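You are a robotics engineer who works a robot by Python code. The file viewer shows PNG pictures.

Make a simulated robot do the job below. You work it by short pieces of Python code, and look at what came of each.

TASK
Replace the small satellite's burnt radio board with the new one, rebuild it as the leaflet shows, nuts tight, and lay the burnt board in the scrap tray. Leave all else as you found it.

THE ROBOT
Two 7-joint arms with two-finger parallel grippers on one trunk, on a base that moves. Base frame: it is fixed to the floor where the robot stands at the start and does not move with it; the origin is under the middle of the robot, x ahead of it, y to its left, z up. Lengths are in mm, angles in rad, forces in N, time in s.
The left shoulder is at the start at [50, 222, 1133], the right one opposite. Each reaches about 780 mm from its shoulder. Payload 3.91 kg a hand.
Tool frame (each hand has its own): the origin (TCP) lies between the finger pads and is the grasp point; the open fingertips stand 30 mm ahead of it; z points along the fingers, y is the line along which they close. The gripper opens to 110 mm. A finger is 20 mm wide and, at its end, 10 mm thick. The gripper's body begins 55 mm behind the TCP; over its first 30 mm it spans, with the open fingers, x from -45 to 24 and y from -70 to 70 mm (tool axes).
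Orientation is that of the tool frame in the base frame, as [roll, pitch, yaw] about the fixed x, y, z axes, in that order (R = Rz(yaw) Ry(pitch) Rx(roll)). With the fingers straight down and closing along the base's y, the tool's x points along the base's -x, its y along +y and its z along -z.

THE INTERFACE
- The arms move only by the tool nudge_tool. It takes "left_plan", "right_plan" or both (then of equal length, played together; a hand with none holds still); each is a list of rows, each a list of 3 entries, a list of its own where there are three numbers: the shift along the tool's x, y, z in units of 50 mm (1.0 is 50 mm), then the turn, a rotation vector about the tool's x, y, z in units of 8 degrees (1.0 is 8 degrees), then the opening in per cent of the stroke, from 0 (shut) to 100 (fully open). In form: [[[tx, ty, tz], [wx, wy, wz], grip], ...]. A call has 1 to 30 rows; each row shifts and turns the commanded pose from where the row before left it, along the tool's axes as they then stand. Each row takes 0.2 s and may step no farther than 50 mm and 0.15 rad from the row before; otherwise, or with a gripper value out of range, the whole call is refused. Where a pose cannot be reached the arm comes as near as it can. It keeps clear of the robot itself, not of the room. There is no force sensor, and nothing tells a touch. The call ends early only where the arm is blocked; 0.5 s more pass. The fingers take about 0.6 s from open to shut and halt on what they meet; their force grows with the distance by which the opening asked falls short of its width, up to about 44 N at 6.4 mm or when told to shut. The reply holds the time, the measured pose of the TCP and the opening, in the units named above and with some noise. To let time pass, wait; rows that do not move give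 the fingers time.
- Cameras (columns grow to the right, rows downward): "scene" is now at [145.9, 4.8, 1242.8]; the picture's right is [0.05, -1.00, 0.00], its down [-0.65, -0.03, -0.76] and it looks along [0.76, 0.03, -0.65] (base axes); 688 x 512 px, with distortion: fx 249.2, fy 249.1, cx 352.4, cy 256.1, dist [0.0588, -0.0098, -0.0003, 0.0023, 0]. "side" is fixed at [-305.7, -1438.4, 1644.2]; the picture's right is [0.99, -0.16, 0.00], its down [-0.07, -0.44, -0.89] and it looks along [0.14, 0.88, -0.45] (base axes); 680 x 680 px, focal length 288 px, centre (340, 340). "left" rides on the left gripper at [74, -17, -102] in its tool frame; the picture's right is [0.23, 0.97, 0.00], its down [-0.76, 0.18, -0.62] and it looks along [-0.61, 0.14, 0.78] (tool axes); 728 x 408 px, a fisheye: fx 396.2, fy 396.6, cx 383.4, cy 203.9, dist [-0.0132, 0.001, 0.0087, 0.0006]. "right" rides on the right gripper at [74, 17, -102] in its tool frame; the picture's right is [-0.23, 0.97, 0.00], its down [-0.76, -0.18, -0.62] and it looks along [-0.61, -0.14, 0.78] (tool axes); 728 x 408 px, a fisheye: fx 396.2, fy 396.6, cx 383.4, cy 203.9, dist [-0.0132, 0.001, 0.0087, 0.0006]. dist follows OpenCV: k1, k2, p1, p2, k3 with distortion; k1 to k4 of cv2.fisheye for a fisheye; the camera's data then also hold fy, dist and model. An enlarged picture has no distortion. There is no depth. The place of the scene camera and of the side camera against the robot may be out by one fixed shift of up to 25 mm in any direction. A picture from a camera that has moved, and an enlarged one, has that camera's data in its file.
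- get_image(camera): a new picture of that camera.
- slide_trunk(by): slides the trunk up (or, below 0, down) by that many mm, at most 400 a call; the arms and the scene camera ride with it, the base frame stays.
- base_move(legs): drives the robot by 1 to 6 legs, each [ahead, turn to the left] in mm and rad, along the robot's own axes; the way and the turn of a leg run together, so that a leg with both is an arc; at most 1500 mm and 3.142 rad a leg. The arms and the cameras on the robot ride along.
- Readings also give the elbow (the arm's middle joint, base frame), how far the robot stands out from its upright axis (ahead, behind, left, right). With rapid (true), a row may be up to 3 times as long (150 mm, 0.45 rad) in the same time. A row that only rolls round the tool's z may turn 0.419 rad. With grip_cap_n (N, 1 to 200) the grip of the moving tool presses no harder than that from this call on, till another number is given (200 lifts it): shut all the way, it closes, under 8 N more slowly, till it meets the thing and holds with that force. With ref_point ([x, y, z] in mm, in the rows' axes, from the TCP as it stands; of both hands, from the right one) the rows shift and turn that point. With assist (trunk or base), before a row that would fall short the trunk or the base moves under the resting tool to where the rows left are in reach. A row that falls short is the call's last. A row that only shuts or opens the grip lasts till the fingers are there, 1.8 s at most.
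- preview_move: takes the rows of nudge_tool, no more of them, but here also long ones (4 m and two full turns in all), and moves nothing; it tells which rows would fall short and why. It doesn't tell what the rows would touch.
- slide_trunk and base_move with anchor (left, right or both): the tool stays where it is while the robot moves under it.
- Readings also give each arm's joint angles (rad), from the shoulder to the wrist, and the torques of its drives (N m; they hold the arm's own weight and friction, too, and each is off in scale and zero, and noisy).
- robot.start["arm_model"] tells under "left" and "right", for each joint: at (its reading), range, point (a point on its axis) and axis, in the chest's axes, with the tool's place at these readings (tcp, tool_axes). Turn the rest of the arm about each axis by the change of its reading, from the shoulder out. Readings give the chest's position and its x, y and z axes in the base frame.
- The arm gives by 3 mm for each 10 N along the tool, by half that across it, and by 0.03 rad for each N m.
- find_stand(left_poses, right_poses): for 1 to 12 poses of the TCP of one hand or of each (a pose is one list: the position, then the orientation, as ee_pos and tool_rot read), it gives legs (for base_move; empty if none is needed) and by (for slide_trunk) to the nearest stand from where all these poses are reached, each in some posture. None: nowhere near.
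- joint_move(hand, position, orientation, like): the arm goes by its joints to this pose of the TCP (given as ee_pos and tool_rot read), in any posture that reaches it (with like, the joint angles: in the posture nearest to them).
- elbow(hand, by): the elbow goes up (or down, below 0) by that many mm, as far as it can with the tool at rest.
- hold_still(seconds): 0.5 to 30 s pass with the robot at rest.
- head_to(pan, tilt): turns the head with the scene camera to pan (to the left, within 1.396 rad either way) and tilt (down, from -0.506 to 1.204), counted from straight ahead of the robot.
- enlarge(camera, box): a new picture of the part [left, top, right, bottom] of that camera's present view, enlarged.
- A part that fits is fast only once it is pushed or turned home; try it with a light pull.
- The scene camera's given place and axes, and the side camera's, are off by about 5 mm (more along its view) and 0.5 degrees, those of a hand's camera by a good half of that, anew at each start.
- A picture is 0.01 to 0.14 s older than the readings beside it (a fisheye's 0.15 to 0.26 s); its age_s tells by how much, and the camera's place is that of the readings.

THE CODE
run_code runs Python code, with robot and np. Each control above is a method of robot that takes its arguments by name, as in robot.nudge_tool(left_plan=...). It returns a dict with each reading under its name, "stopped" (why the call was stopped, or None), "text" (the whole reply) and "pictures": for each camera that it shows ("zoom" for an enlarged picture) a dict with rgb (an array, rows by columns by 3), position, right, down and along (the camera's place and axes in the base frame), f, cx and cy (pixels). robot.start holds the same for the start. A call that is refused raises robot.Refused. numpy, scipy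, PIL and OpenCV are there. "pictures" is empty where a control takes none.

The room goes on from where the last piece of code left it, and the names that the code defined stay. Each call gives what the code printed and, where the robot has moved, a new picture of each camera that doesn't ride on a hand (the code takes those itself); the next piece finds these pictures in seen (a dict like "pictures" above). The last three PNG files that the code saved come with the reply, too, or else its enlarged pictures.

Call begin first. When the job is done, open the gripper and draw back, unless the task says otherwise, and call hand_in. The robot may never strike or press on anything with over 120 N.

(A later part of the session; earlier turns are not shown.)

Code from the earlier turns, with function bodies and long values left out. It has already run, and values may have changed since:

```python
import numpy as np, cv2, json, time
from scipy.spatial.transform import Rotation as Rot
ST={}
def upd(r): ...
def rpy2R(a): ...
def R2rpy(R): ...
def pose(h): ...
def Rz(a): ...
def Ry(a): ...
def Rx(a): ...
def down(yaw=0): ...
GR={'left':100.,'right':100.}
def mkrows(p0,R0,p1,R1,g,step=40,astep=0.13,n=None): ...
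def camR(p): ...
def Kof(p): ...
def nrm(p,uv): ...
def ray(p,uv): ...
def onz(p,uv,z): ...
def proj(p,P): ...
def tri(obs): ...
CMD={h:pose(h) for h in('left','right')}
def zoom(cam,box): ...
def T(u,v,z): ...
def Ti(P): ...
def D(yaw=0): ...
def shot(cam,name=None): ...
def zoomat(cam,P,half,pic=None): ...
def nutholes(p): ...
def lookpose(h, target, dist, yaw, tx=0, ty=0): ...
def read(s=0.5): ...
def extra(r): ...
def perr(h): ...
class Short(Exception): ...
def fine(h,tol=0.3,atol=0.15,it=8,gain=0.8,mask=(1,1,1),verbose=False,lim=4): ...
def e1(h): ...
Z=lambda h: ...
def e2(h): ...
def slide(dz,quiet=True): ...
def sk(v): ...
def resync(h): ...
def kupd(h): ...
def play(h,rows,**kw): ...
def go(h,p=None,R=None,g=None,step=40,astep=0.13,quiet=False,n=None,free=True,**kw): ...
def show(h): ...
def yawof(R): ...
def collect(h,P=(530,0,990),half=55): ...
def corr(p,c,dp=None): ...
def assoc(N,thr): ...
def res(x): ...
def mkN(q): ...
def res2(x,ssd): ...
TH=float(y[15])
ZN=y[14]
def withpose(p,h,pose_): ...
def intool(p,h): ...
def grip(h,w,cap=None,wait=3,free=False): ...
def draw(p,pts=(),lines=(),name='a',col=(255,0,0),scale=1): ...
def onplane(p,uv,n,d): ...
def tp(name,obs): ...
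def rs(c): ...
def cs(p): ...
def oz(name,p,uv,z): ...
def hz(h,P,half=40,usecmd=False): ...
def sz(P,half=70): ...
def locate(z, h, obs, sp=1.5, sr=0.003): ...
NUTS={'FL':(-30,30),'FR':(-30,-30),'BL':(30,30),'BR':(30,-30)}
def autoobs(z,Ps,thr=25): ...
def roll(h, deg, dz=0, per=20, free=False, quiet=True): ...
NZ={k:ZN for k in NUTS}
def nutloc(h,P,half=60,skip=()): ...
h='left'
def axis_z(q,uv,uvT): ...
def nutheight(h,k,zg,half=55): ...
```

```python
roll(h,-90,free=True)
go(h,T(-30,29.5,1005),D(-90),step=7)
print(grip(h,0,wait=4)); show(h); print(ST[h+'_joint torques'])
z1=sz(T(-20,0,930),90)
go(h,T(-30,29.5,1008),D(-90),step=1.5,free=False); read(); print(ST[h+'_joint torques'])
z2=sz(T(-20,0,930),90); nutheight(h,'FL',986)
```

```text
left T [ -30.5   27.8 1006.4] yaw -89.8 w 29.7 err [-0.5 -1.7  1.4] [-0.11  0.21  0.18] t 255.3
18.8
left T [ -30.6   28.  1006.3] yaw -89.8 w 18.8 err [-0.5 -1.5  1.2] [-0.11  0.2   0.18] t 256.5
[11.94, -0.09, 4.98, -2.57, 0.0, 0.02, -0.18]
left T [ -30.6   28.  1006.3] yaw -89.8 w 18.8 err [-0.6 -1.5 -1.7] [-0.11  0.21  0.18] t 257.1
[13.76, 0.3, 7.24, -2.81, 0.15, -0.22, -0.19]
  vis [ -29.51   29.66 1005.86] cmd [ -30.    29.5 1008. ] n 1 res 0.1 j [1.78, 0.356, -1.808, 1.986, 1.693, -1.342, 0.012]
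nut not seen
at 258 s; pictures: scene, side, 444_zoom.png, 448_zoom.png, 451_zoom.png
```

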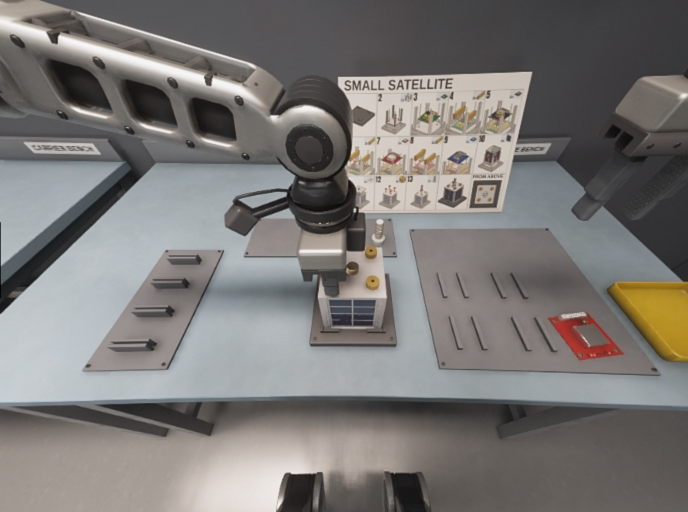

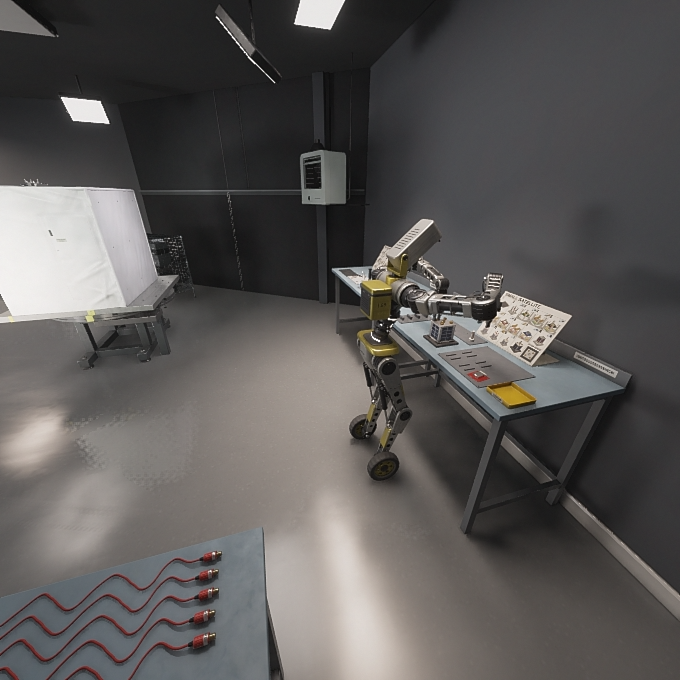

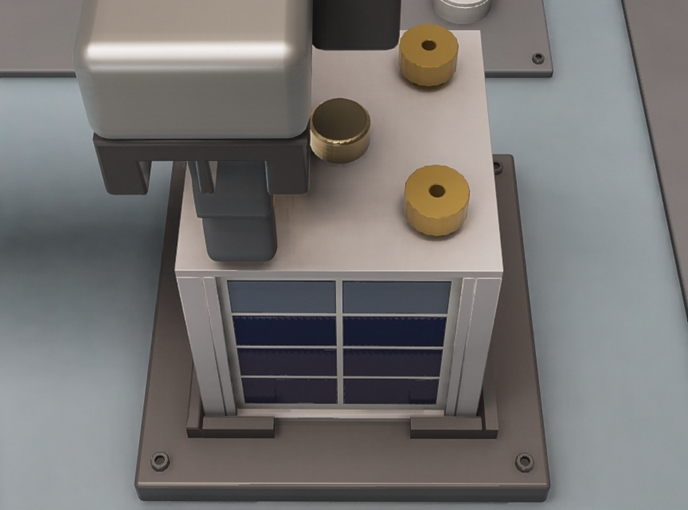

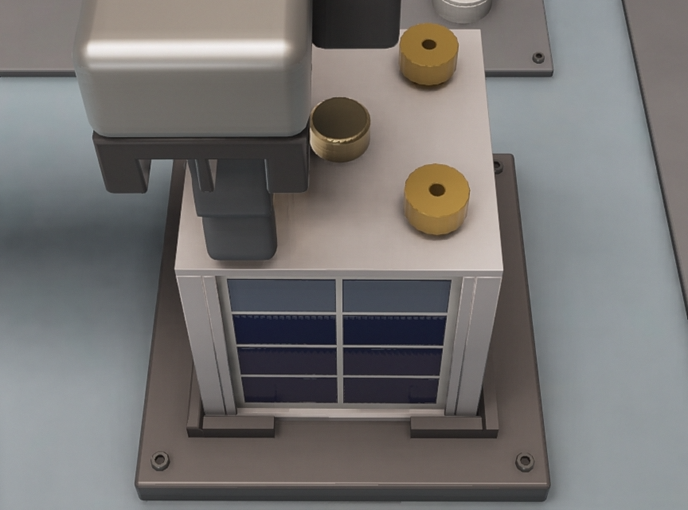

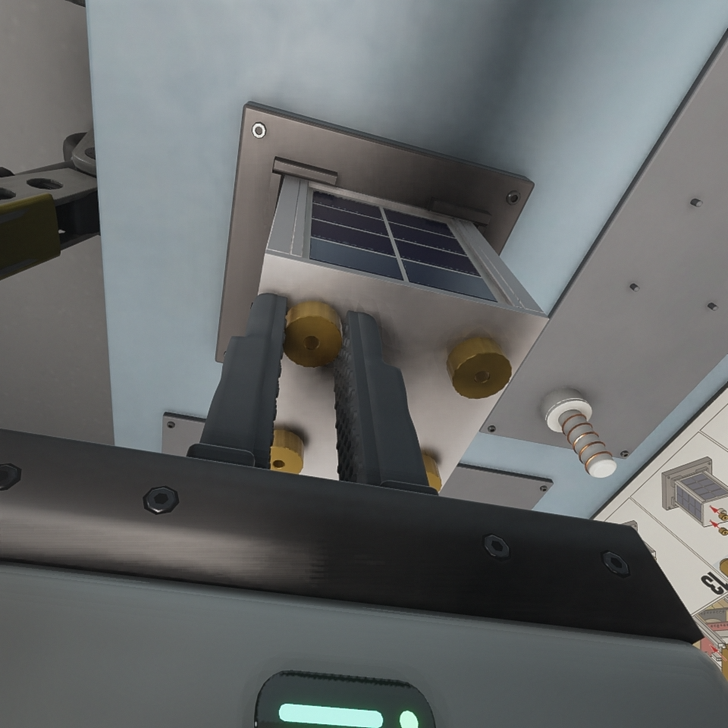

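```python
go(h,T(-30,29.5,1005),D(-90),step=1.5,free=False); read(); print(ST[h+'_joint torques'])
roll(h,120,per=15); print(ST[h+'_joint torques'])
def tz(h,Pt,half):
    pic=intool(shot(h),h); return intool(zoomat(h,Pt,half,pic),h)
ims=[]
for i in range(3):
    read(); z=tz(h,[0,0,22],14); ims.append(z['rgb']); 
    roll(h,7); print(ST[h+'_joint torques'],ST[h+'_gripper_width'])
```

```text
left T [ -30.6   28.  1006.3] yaw -89.8 w 18.8 err [-0.6 -1.5  1.3] [-0.11  0.21  0.18] t 259.1
[11.64, -0.35, 5.1, -1.42, 0.55, 0.02, -0.17]
[11.3, -0.91, 5.31, -1.59, 0.61, 0.58, -0.12]
[11.46, -1.14, 5.31, -1.66, 0.7, 0.56, -0.14] 18.8
[11.11, -1.16, 5.36, -1.81, 0.76, 0.45, -0.18] 18.8
[11.57, -1.3, 5.49, -1.64, 0.65, 0.6, -0.15] 18.8
at 265 s; pictures: scene, side, 458_zoom.png, 462_zoom.png, 466_zoom.png
```

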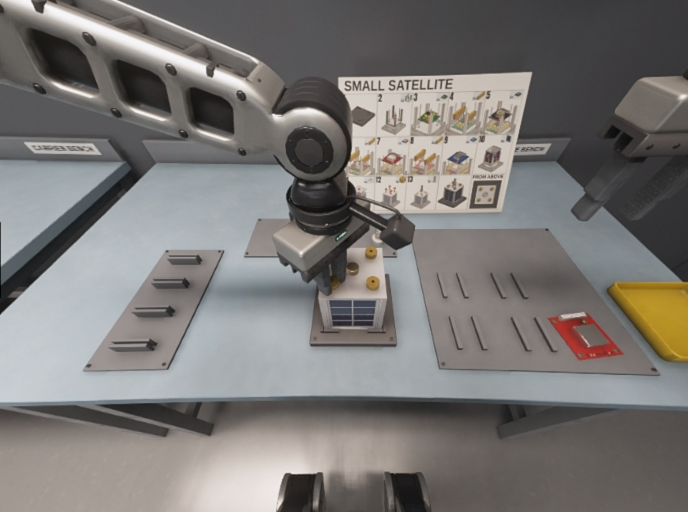

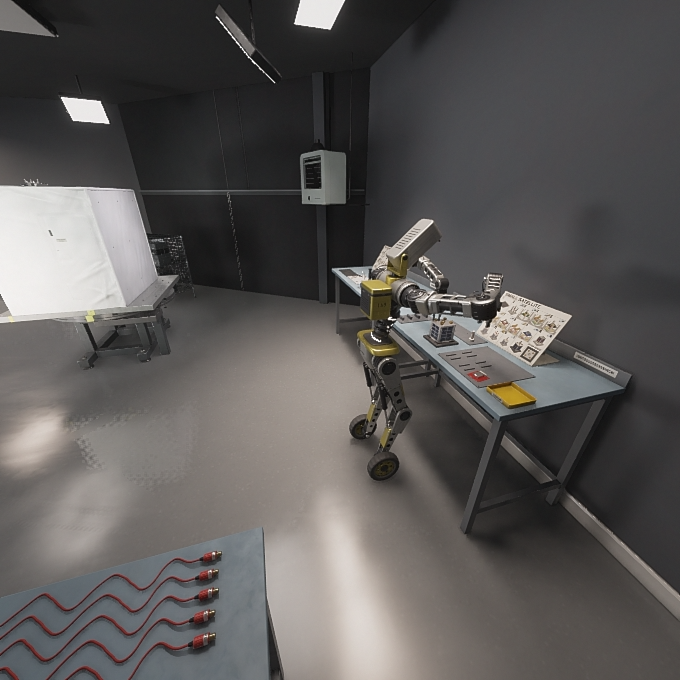

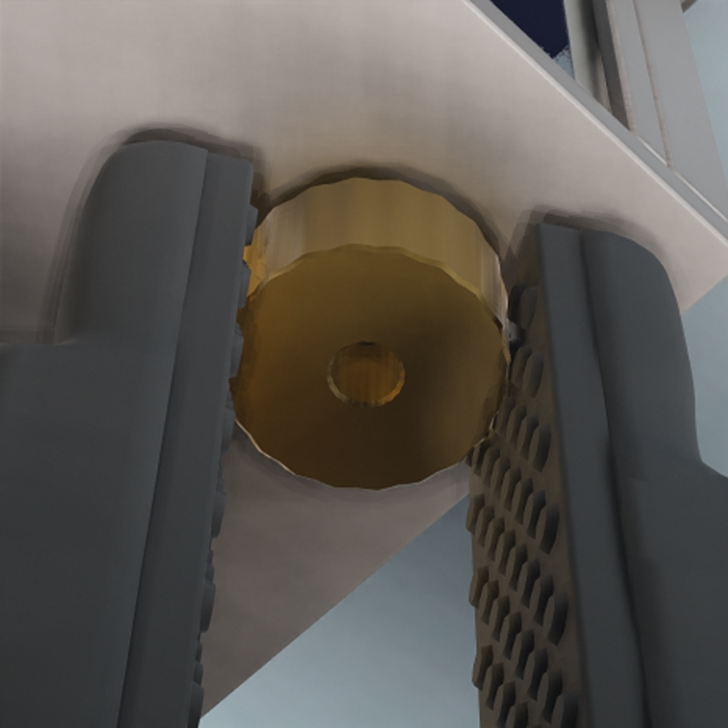

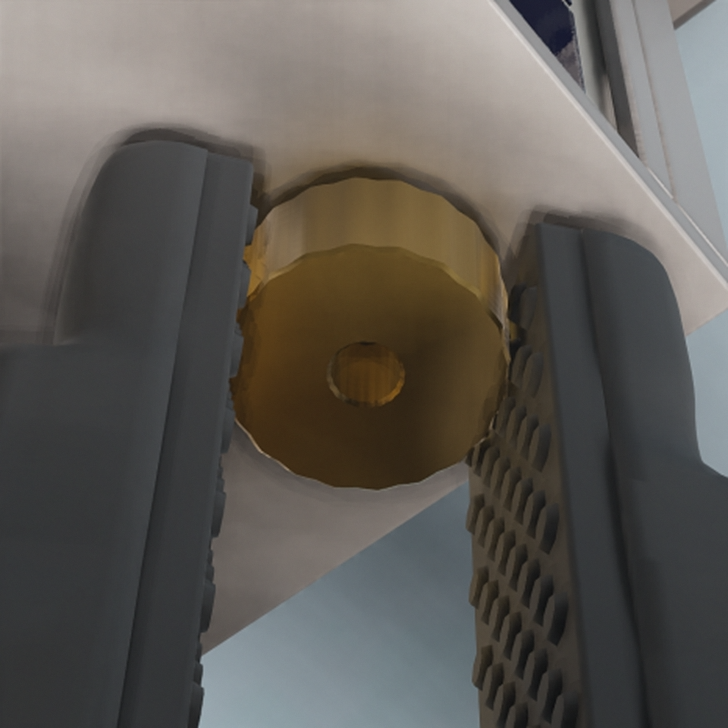

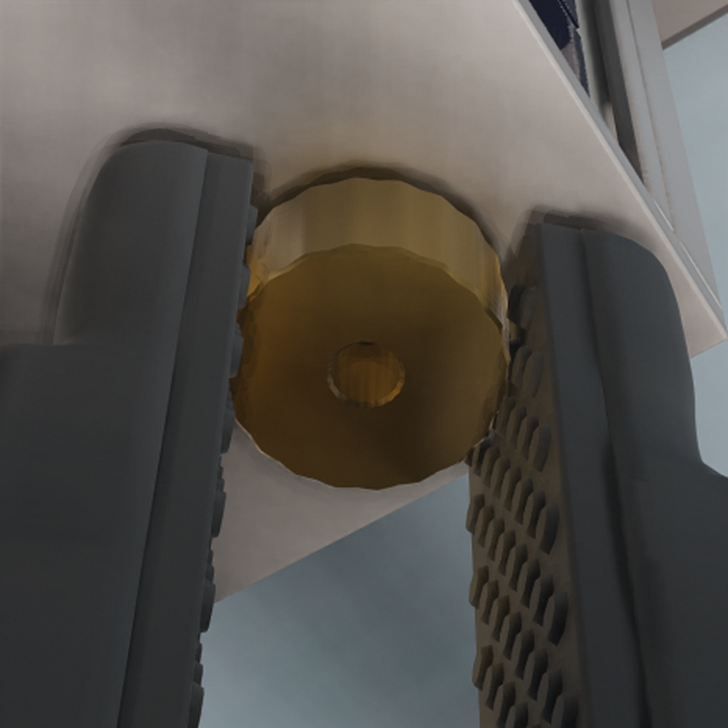

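```python
def pulltest(h,d=4):
    p0=pose(h)[0].copy(); t0=np.array(ST[h+'_joint torques']); c=CMD[h][0].copy()
    go(h,c+[0,0,d],step=2,free=False,quiet=True); read()
    dz=pose(h)[0][2]-p0[2]; dt=np.array(ST[h+'_joint torques'])-t0
    print('  pull dz %.1f'%dz,'dtq',dt.round(1)); return dz,dt
dz,dt=pulltest(h)
z2=sz(T(-20,20,975),45)
```

```text
pull dz 0.3 dtq [ 1.9  1.2  1.7 -0.5  0.1 -0.5 -0. ]
at 266 s; pictures: scene, side, 472_zoom.png
```

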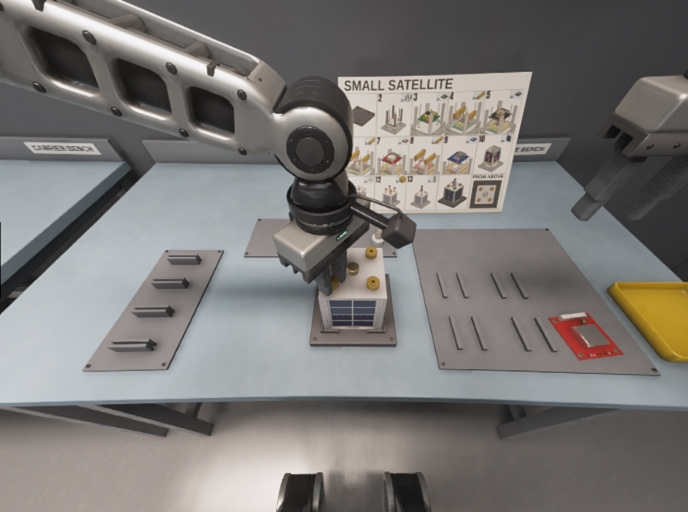

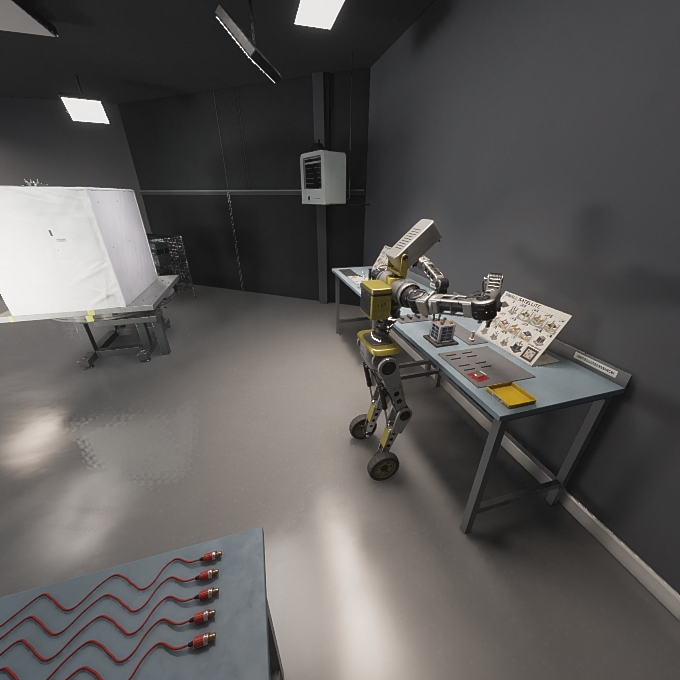

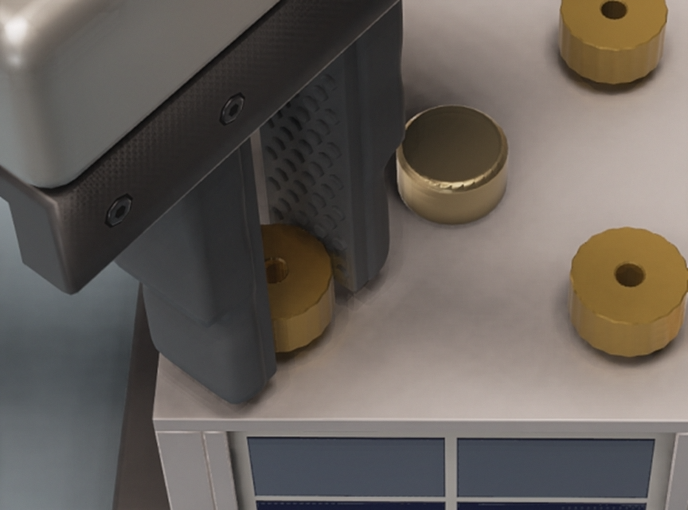

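```python
def scene_nuts(tag='',half=60):
    z=sz(T(0,0,980),half); det=np.array(nutholes(z)); 
    return z,det
def stroke(h,k,zt,y0=-225,deg=270,dz=0.5,off=(0,-0.4)):
    # fingers are open round the nut
    roll(h,y0-CUR[h],free=True); CUR[h]=y0
    go(h,T(NUTS[k][0]+off[0],NUTS[k][1]+off[1],zt),D(y0),quiet=True)
    w=grip(h,0,wait=3); roll(h,deg,dz=dz,per=20); CUR[h]+=deg
    print('stroke w',w,ST[h+'_gripper_width'],'tq',ST[h+'_joint torques']); show(h)
CUR={'left':51,'right':0}
go(h,CMD[h][0]-[0,0,4],free=False,quiet=True); grip(h,30)
TOT=411
for i in range(2):
    stroke(h,'FL',1005.5+i*.5); TOT+=270
    dz,dt=pulltest(h,3.5)
    z2=sz(T(-20,20,975),45)
    if dz>2: print('free',TOT); break
    go(h,CMD[h][0]-[0,0,3.5],free=False,quiet=True); grip(h,30)
```

```text
stroke w 18.5 18.5 tq [11.91, 0.89, 4.37, -3.78, -0.39, -0.1, -0.16]
left T [ -32.4   27.1 1007.1] yaw 45.5 w 18.5 err [-2.3 -2.5  1.1] [-0.06  0.02  0.53] t 276.1
  pull dz 0.1 dtq [ 1.8 -0.1  2.5  0.4  0.5 -0.1 -0.1]
stroke w 18.8 18.8 tq [11.39, 0.05, 4.93, -2.29, 0.22, 0.59, -0.12]
left T [ -29.8   28.6 1007.3] yaw 45.4 w 18.8 err [ 0.2 -1.   0.8] [ 0.06 -0.1   0.41] t 286.6
  pull dz -1.0 dtq [ 2.1  0.1  2.3 -1.2 -0.1 -0.5 -0.1]
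at 289 s; pictures: scene, side, 483_zoom.png, 493_zoom.png
```

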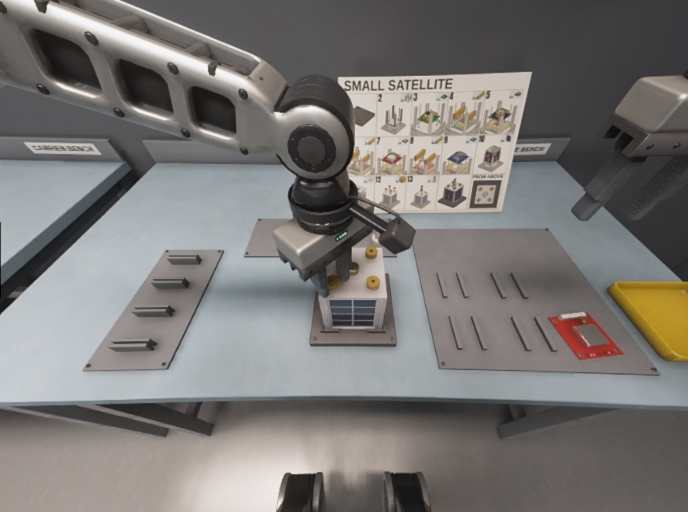

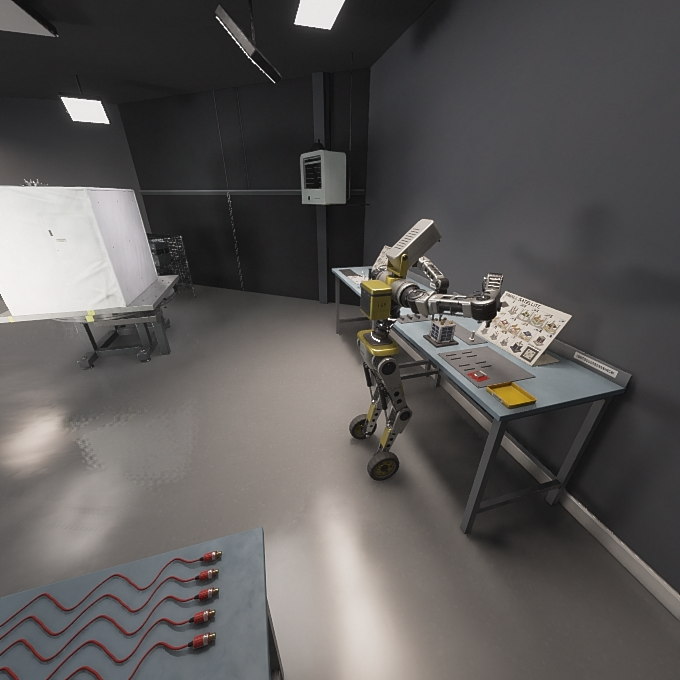

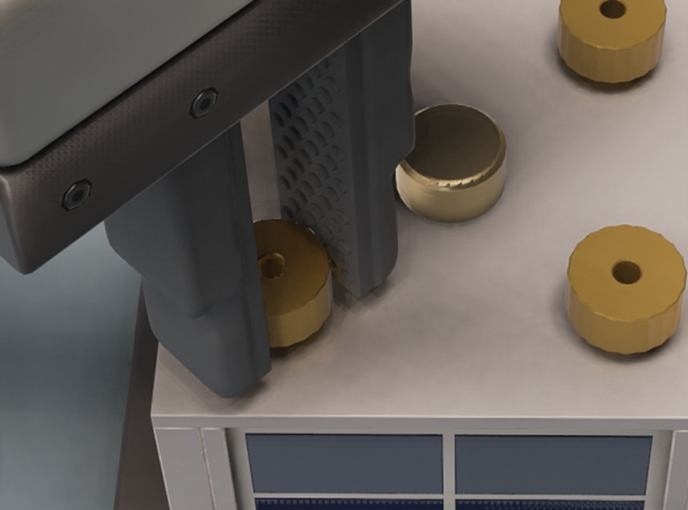

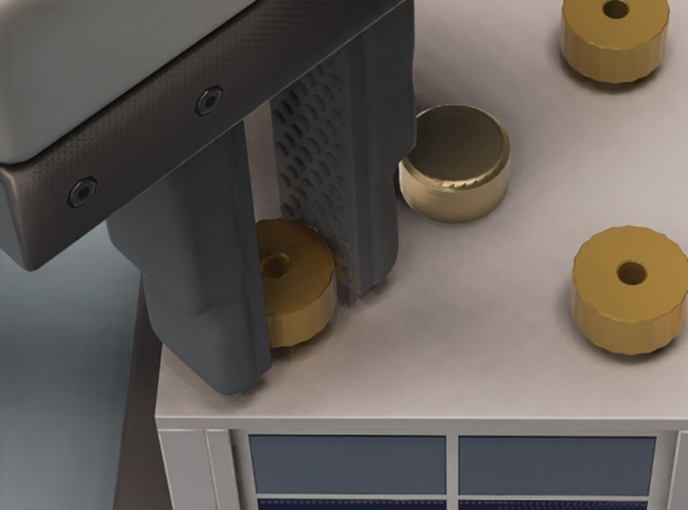

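```python
import datetime; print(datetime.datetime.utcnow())
def stroke(h,k,zt,y0=-245,deg=310,dz=0.6,off=(0,-0.2)):
    roll(h,y0-CUR[h],free=True,per=23.5); CUR[h]=y0
    go(h,T(NUTS[k][0]+off[0],NUTS[k][1]+off[1],zt),D(y0),quiet=True)
    w=grip(h,0,wait=2); roll(h,deg,dz=dz,per=23.5); CUR[h]+=deg
    print('stroke w',w,ST[h+'_gripper_width'],'tq7',ST[h+'_joint torques'][6],'j7',ST[h+'_joint angles'][6],'err',((pose(h)[0]-CMD[h][0])@Rz(TH)).round(1),'dyaw %.1f'%((yawof(pose(h)[1])-CUR[h]+180)%360-180))
def unscrew(h,k,TOT,nmax,test_from=0):
    for i in range(nmax):
        stroke(h,k,1005+TOT/360*0.7); TOT+=310
        if TOT>=test_from:
            dz,dt=pulltest(h,4)
            if dz>1.8 and dt[0]+dt[2]<2.5: print('free',TOT); return TOT,True
            go(h,CMD[h][0]-[0,0,4],free=False,quiet=True)
        grip(h,30,wait=2)
    return TOT,False
TOT,fr=unscrew(h,'FL',TOT,4); print(TOT,fr)
if not fr: roll(h,-20); CUR[h]-=20
z2=sz(T(-20,20,975),45); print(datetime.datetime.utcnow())
```

```text
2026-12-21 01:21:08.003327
stroke w 17.6 17.4 tq7 -0.13 j7 2.704 err [-0.2  0.6 -0.9] dyaw 0.2
  pull dz 2.2 dtq [ 3.2  0.6  2.9 -0.3  0.1 -0.  -0.1]
stroke w 17.3 17.3 tq7 -0.22 j7 2.707 err [-0.4 -1.4  0.1] dyaw 0.5
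  pull dz 5.5 dtq [ 0.4  1.2 -0.2 -0.1 -0.  -0.4  0. ]
free 1571
1571 True
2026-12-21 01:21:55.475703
at 308 s; pictures: scene, side, 512_zoom.png
```

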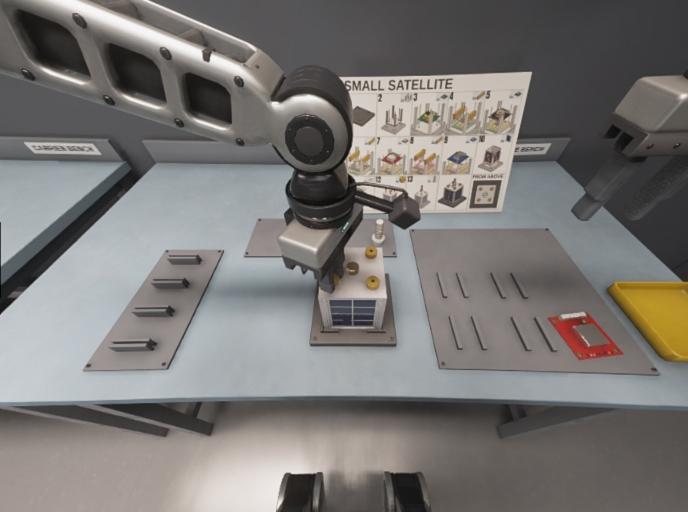

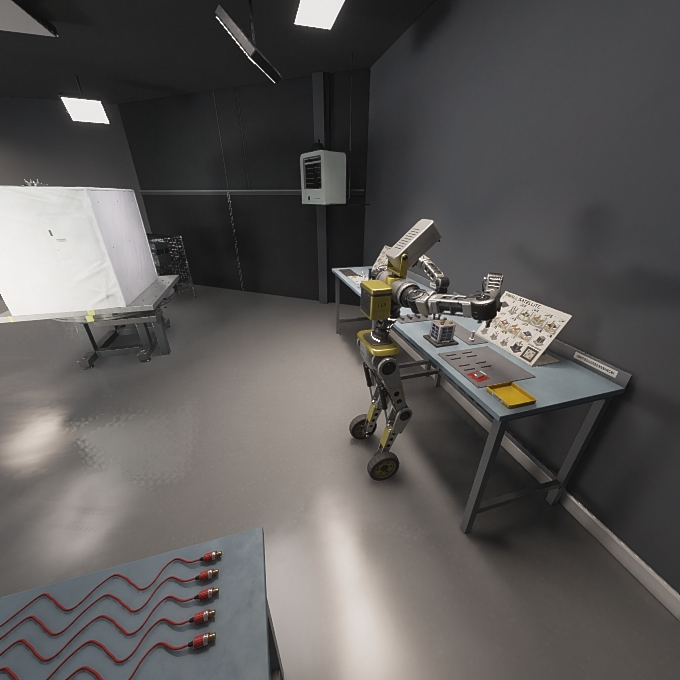

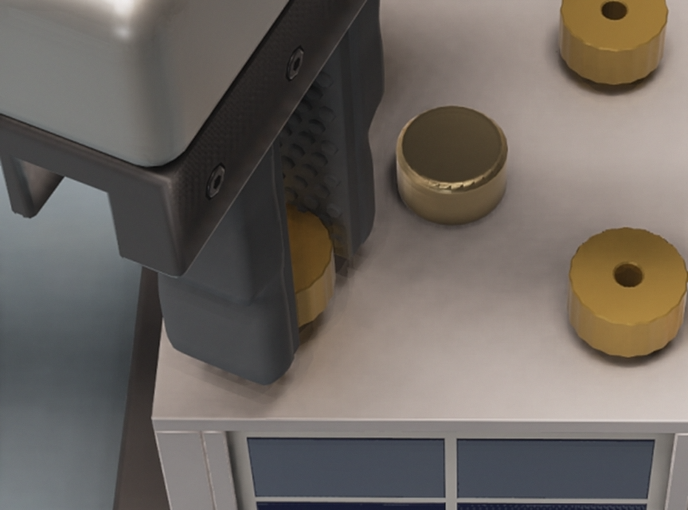

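```python
go(h,CMD[h][0]+[0,0,14],step=3,free=False); go(h,CMD[h][0]+[0,0,25],step=10); roll(h,-65); CUR[h]=0; NZ['FL']=None
read(); zN=tz(h,[0,0,22],16); z2=sz(T(-30,30,980),30)
q,pt=nutloc(h,T(-25,20,975),35)
```

```text
left T [ -29.9   28.  1027.1] yaw 65.2 w 17.3 err [ 0.1 -1.8  1. ] [0.09 0.06 0.23] t 309.5
left T [ -30.5   29.1 1050.9] yaw 65.2 w 17.3 err [-0.5 -0.7 -0.2] [0.14 0.16 0.23] t 310.6
  vis [ -30.11   29.8  1050.17] cmd [ -30.02   29.76 1051.04] n 3 res 0.8 j [1.876, 0.367, -1.754, 1.983, 1.806, -1.396, 1.566]
at 313 s; pictures: scene, side, 519_zoom.png, 521_zoom.png, 524_zoom.png
```

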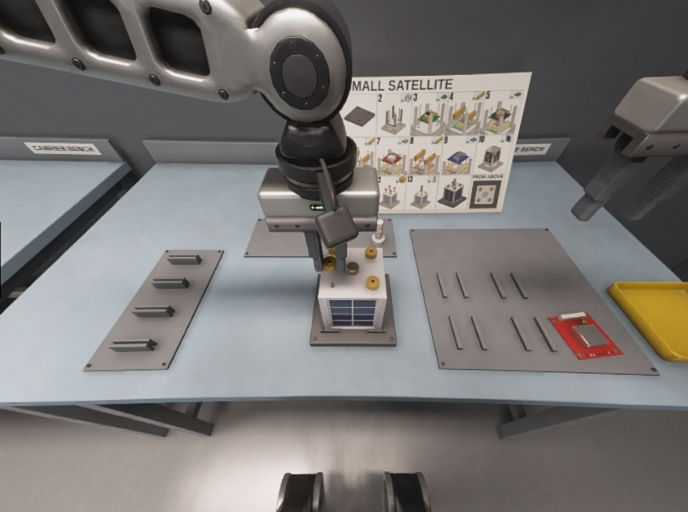

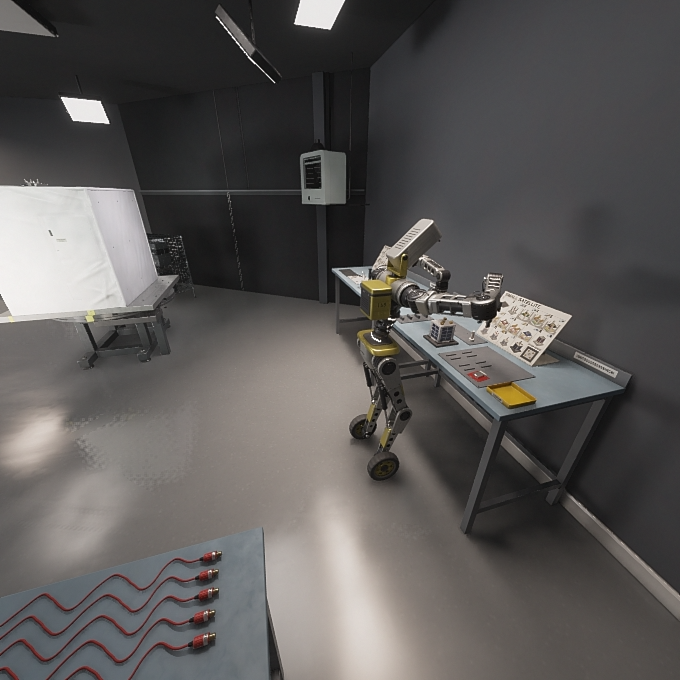

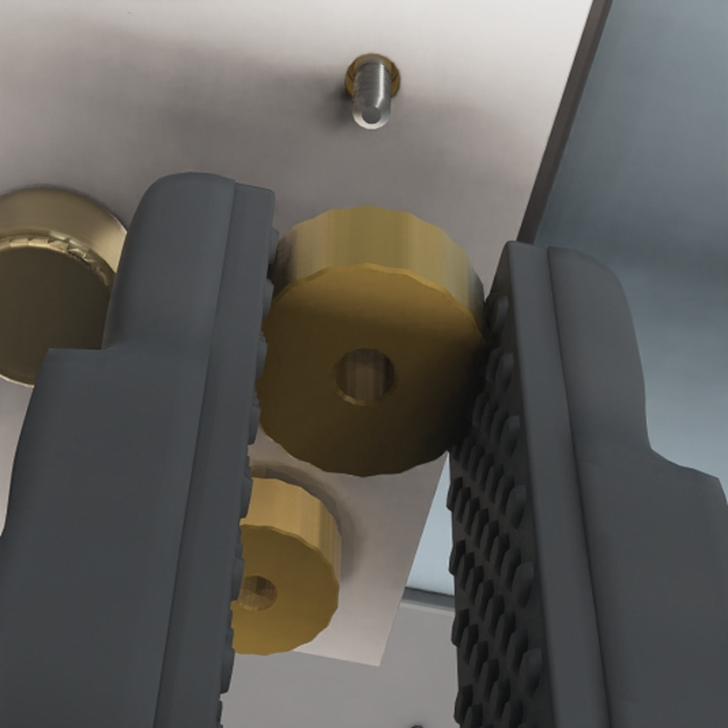

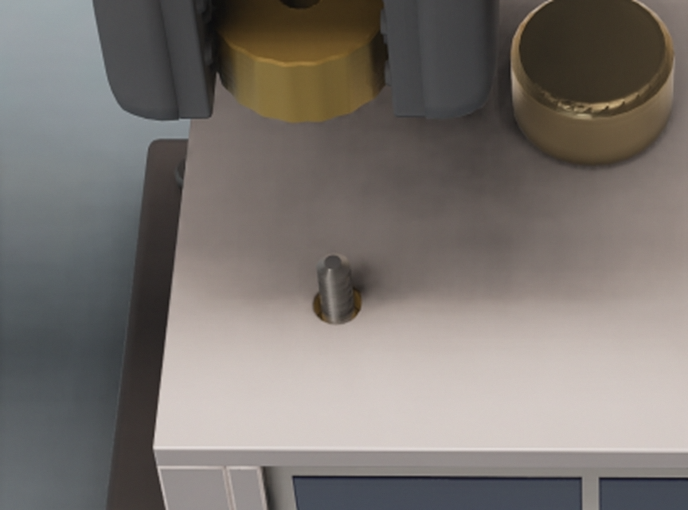

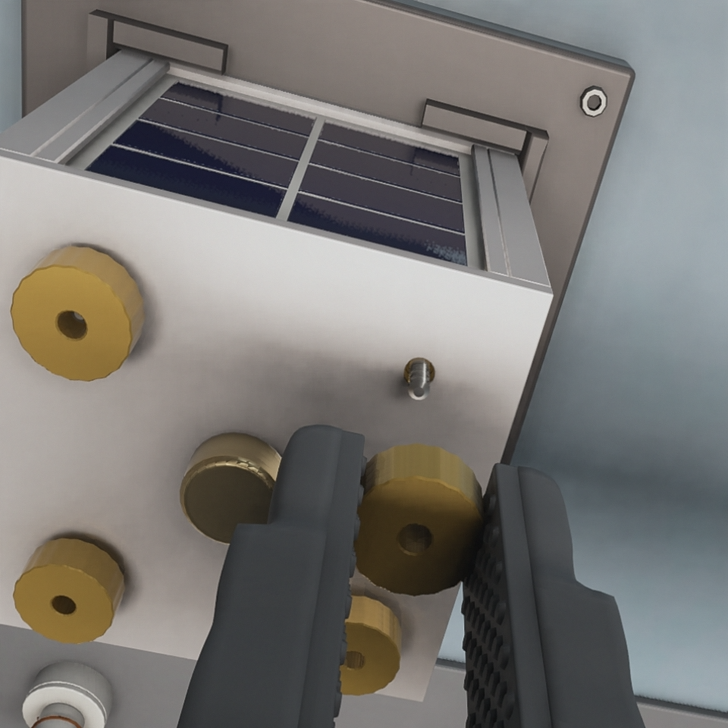

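```python
def circ(c,r,R=np.eye(3),n=24): return [np.array(c)+R@np.array([r*np.cos(t),r*np.sin(t),0]) for t in np.linspace(0,2*np.pi,n+1)]
print('nut in hand',onz(zN,(365,376),21), onz(zN,(365,376),20))
print('rod tip',axis_z(q,(418,391),NUTS['FL']),axis_z(cs(z2) if False else z2,(333,261),NUTS['FL']),axis_z(z2,(338,305),NUTS['FL']))
c=onz(zN,(365,376),21); draw(zN,lines=[circ(c,10),circ(c+[0,0,10],10),circ(c,2.5)]+[[[s*10,t*8.7,30],[-s*10,t*8.7,30],[-s*10,t*8.7,0]] for s in(1,-1) for t in(1,-1)],name='a')
PARK={'FL':(20,160),'FR':(20,215),'BL':(85,160),'BR':(85,215)}
def setdown(h,P,R,zc,under=1.5,approach=8):
    go(h,T(P[0],P[1],zc+approach),R,step=25,quiet=True); read(); t0=np.array(ST[h+'_joint torques'])
    go(h,T(P[0],P[1],zc-under),R,step=2,free=False); read(); print('  dtq',(np.array(ST[h+'_joint torques'])-t0).round(1))
go(h,T(20,160,1050),D(0),step=25)
setdown(h,PARK['FL'],D(0),885.5)
z2=sz(T(20,160,860),35)
```

```text
nut in hand [-0.014 -0.017 21.   ] [ 0.608 -0.144 20.   ]
rod tip (np.float64(979.4937084256633), np.float64(0.2902073632101476)) (np.float64(979.0589171409117), np.float64(1.3508651851096705)) (np.float64(969.8986131498959), np.float64(1.362553846684639))
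left T [  20.1  161.3 1048.9] yaw 0.5 w 17.3 err [ 0.1  1.3 -1.1] [-0.03 -0.06  0.55] t 314.5
left T [ 18.4 160.2 884. ] yaw 0.5 w 17.3 err [-1.6  0.2  0. ] [-0.03 -0.06  0.55] t 318.0
  dtq [-0.2 -0.3 -0.2  0.4  0.   0.   0. ]
at 319 s; pictures: scene, side, a.png
```

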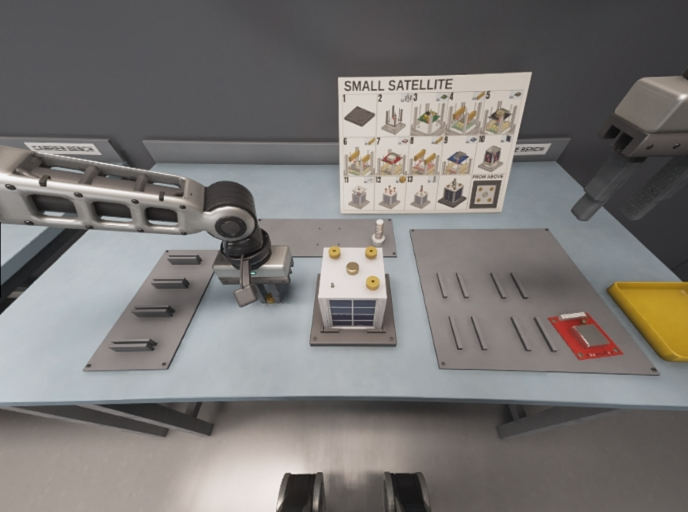

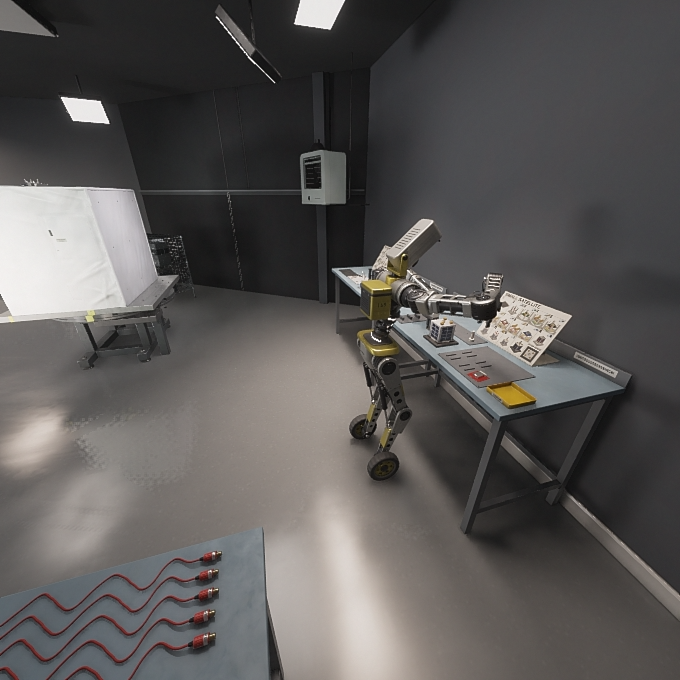

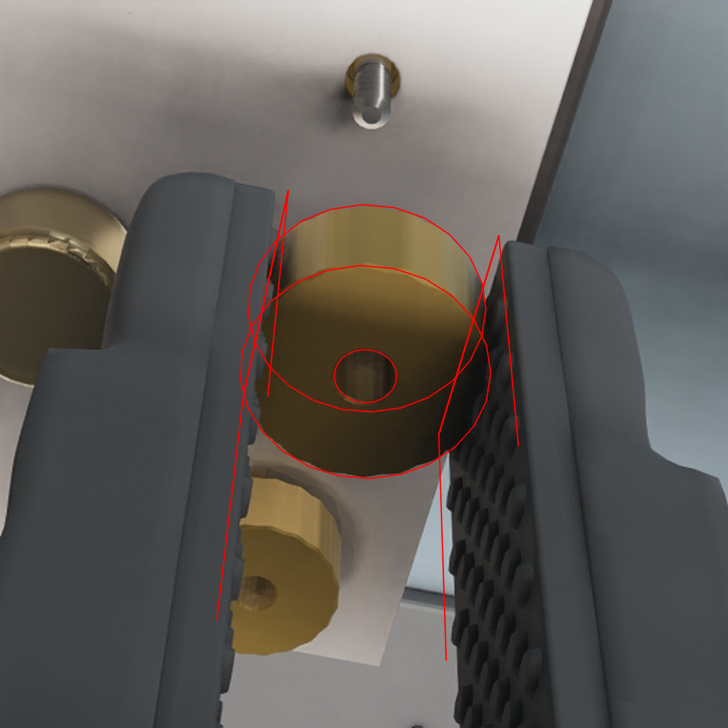

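```python
AM=robot.start['arm_model']
def jac(h):
    m=AM[h]; q=np.array(ST[h+'_joint angles'])-np.array(m['at']); R=np.eye(3); t=np.zeros(3); ax=[];pt=[]
    for i in range(7):
        a=R@np.array(m['axis'][i]); p=R@np.array(m['point'][i])+t; ax.append(a); pt.append(p)
        Q=Rot.from_rotvec(a/np.linalg.norm(a)*q[i]).as_matrix(); R=Q@R; t=Q@(t-p)+p
    tcp=R@np.array(m['tcp'])+t; Cx=np.array(ST['chest axes']).T
    return np.array([Cx@np.cross(a,tcp-p)/1000 for a,p in zip(ax,pt)]),np.array([Cx@a for a in ax])
def tq(h,n=1):
    out=[]
    for i in range(n):
        if i: read()
        out.append(ST[h+'_joint torques'])
    return np.mean(out,0)
def force(h,t0,n=1):
    # force of the room on the hand (T axes), from the change of the drive torques
    J,_=jac(h); W=1/np.array([.35,.35,.25,.3,.08,.08,.5]); d=tq(h,n)-t0
    return (-np.linalg.lstsq(J*W[:,None],d*W,rcond=None)[0])@Rz(TH)
def touchdown(h,zmin,step=1.0,fz=5,t0=None,verbose=True):
    if t0 is None: t0=tq(h,2)
    while CMD[h][0][2]-step>=zmin-1e-6:
        go(h,CMD[h][0]-[0,0,step],free=False,quiet=True); F=force(h,t0)
        if verbose: print('   z %.1f meas %.1f F'%(CMD[h][0][2],pose(h)[0][2]),F.round(1))
        if F[2]>fz: return True
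    return False
print(touchdown(h,878))
```

```text
z 883.0 meas 884.0 F [-0.5  0.5  2.7]
   z 882.0 meas 884.0 F [-1.5  1.1  6.5]
True
at 320 s; pictures: scene, side
```

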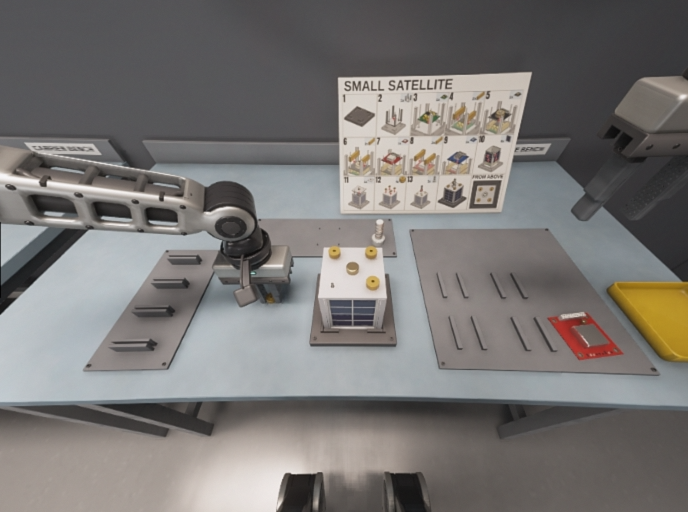

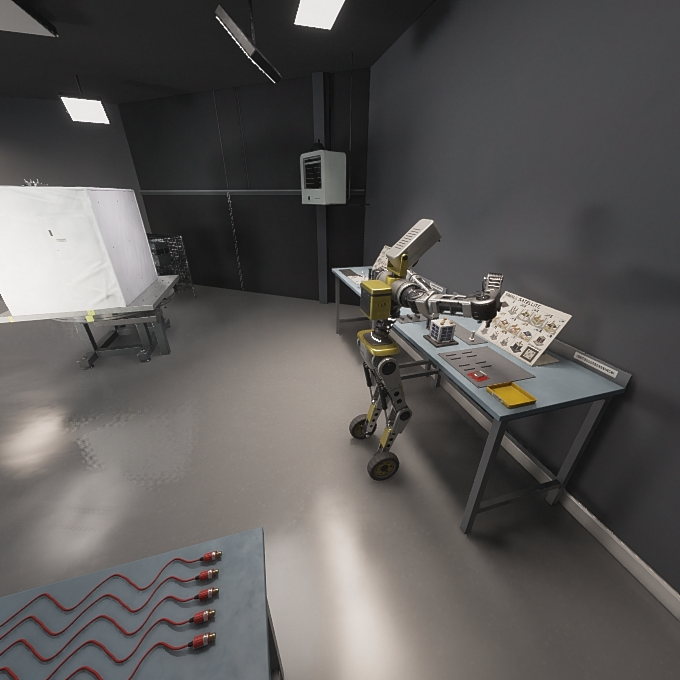

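```python
go(h,T(20,160,883.3),free=False,quiet=True); grip(h,30); go(h,T(20,160,900),step=6,quiet=True); read(); z=hz(h,T(20,160,860),30)
go(h,T(20,160,1040),step=35,quiet=True)
def to_nut(h,k):
    go(h,T(*NUTS[k],1040),D(0),g=30/1.1,step=35,quiet=True); CUR[h]=0
    go(h,T(*NUTS[k],1022),D(0),quiet=True)
    j0=np.rad2deg(ST[h+'_joint angles'][6]); y0=round(-j0-156) if h=='left' else None
    roll(h,y0,free=True,per=23.5); CUR[h]=y0
    nutloc(h,T(NUTS[k][0]*.5,NUTS[k][1]*.5,985),55); return y0
def unscrew(h,k,y0,TOT=0,nmax=7,test_from=1200):
    for i in range(nmax):
        stroke(h,k,1005+TOT/360*0.7,y0=y0); TOT+=310
        if TOT>=test_from:
            t0=tq(h,2); p0=pose(h)[0]; go(h,CMD[h][0]+[0,0,4],step=2,free=False,quiet=True); read(); F=force(h,t0,2); dz=pose(h)[0][2]-p0[2]
            print('  pull dz %.1f'%dz,F.round(1))
            if dz>1.5 and F[2]>-4: print('free',TOT); return TOT,True
            go(h,CMD[h][0]-[0,0,4],free=False,quiet=True)
        grip(h,30,wait=2)
    return TOT,False
y0=to_nut(h,'BL'); print(y0)
TOT,fr=unscrew(h,'BL',y0)
z2=sz(T(20,20,975),45)
```

```text
vis [  29.96   30.89 1022.38] cmd [  29.95   30.04 1022.02] n 3 res 0.2 j [1.663, 0.353, -1.644, 1.756, 1.653, -1.517, -2.71]
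-235
stroke w 18.4 18.4 tq7 -0.15 j7 2.702 err [-0.4  1.  -1.2] dyaw 0.3
stroke w 18.6 18.6 tq7 -0.14 j7 2.702 err [0.3 0.2 0.1] dyaw 0.4
stroke w 18.7 18.7 tq7 -0.19 j7 2.695 err [0.2 0.9 0.1] dyaw 0.1
stroke w 18.7 18.7 tq7 -0.15 j7 2.7 err [ 0.3 -0.2 -0.1] dyaw 0.5
  pull dz 1.5 [-4.  -1.3 -9.1]
stroke w 18.5 18.5 tq7 -0.16 j7 2.695 err [ 0.8 -0.6 -0.5] dyaw 0.4
  pull dz 3.4 [-1.3  0.1 -0.3]
free 1550
at 375 s; pictures: scene, side, 543_zoom.png, 550_zoom.png, 584_zoom.png
```

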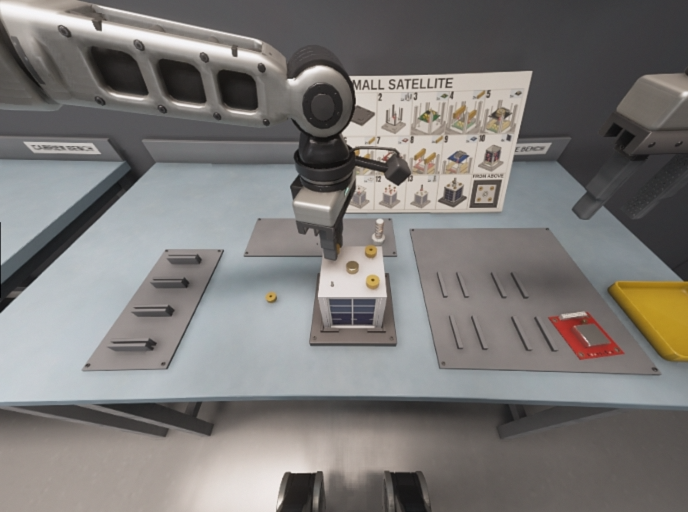

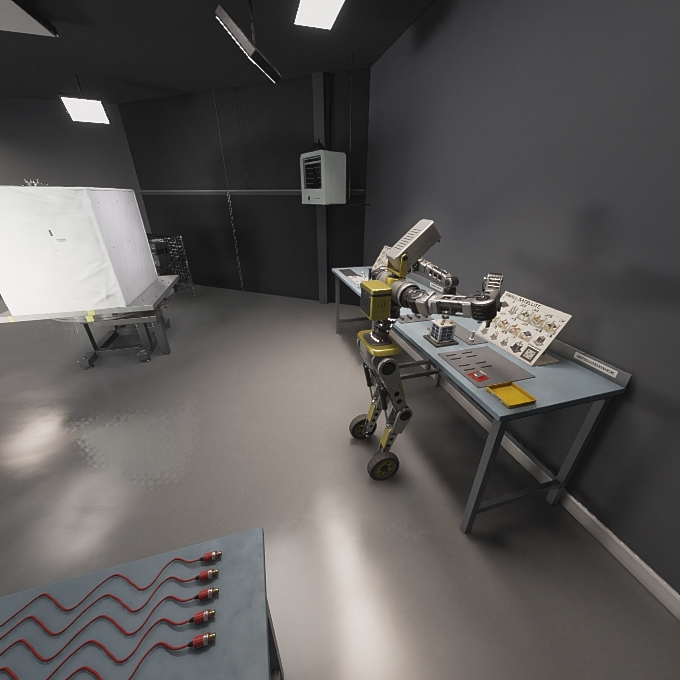

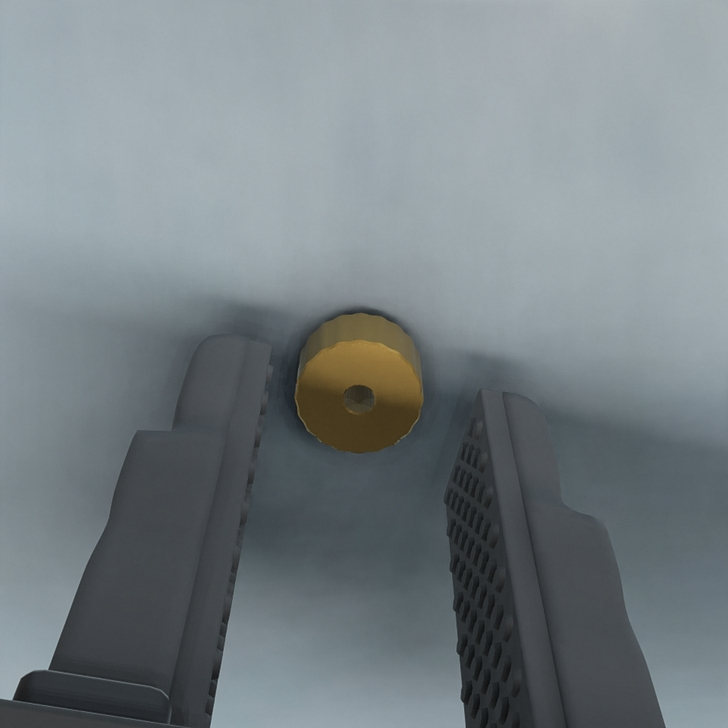

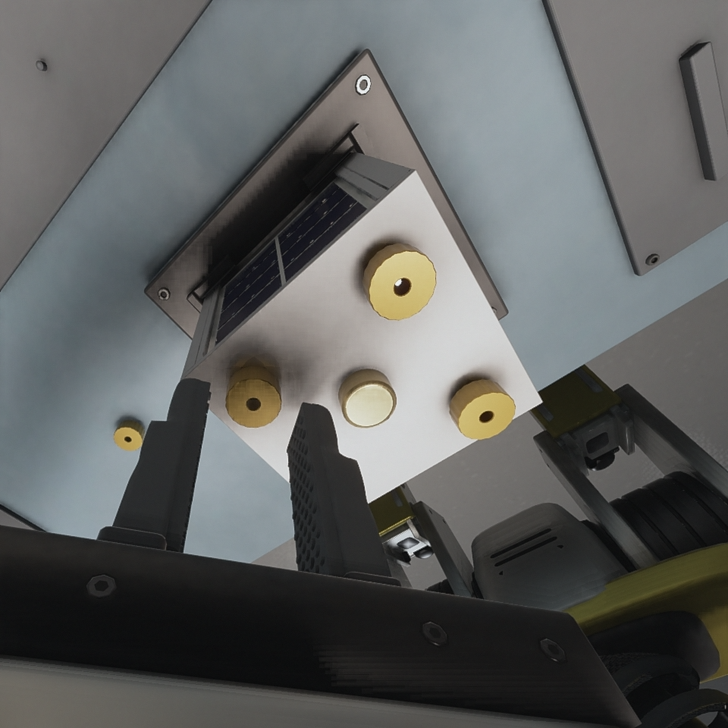

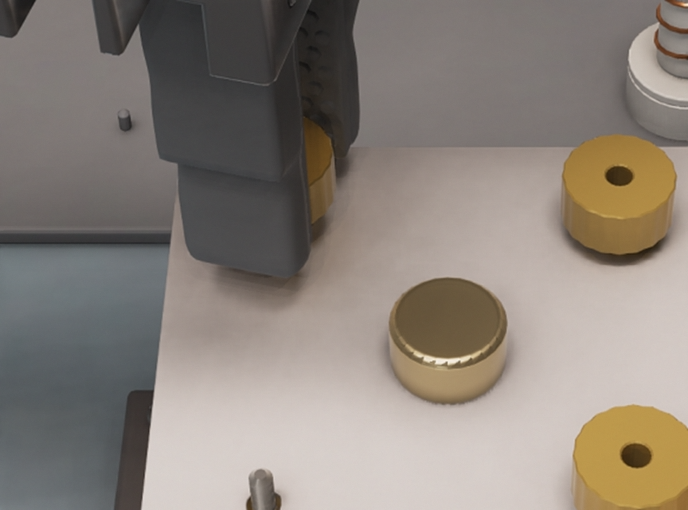

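```python
def park_nut(h,k):
    go(h,CMD[h][0]+[0,0,12],step=3,free=False,quiet=True); go(h,T(*NUTS[k],1045),step=12,quiet=True); roll(h,-CUR[h]); CUR[h]=0; NZ[k]=None
    print('held width',ST[h+'_gripper_width']); P=PARK[k]
    go(h,T(*P,1045),D(0),step=25,quiet=True); go(h,T(*P,895),D(0),step=25,quiet=True); go(h,T(*P,887),D(0),step=4,quiet=True)
    ok=touchdown(h,879,fz=3.5); assert ok
    go(h,CMD[h][0]+[0,0,0.8],free=False,quiet=True); grip(h,30); go(h,T(*P,900),step=6,quiet=True); read(); z=hz(h,T(*P,860),30)
    go(h,T(*P,1040),step=35,quiet=True)
park_nut(h,'BL')
y0=to_nut(h,'FR'); print(y0)
TOT,fr=unscrew(h,'FR',y0)
z2=sz(T(-20,-20,975),45)
```

```text
held width 18.5
   z 885.9 meas 886.6 F [-0.5  0.6  1.5]
   z 884.9 meas 884.8 F [-0.3  0.6  1.2]
   z 883.9 meas 884.4 F [-0.   0.3  0.6]
   z 882.9 meas 884.4 F [-1.2  0.9  4.2]
  vis [ -29.63  -30.31 1022.31] cmd [ -29.79  -30.09 1022.05] n 2 res 0.1 j [1.611, 0.178, -1.583, 1.826, 1.611, -1.557, -2.721]
-250
stroke w 17.5 17.4 tq7 -0.14 j7 2.697 err [ 0.1 -1.1  0.1] dyaw 0.4
stroke w 17.7 17.7 tq7 -0.13 j7 2.691 err [ 0.3 -1.1 -0.2] dyaw 0.3
stroke w 17.9 17.4 tq7 -0.15 j7 2.688 err [ 0.4 -0.4  0.9] dyaw 0.2
stroke w 18.1 18.1 tq7 -0.12 j7 2.684 err [ 1.2 -1.  -0.2] dyaw 0.1
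  pull dz 1.3 [ 0.8  3.7 -8.3]
stroke w 18.3 17.6 tq7 -0.13 j7 2.688 err [ 0.8  0.1 -0.6] dyaw 0.4
  pull dz 4.1 [-0.1  0.1  0.1]
free 1550
at 439 s; pictures: scene, side, 602_zoom.png, 609_zoom.png, 643_zoom.png
```

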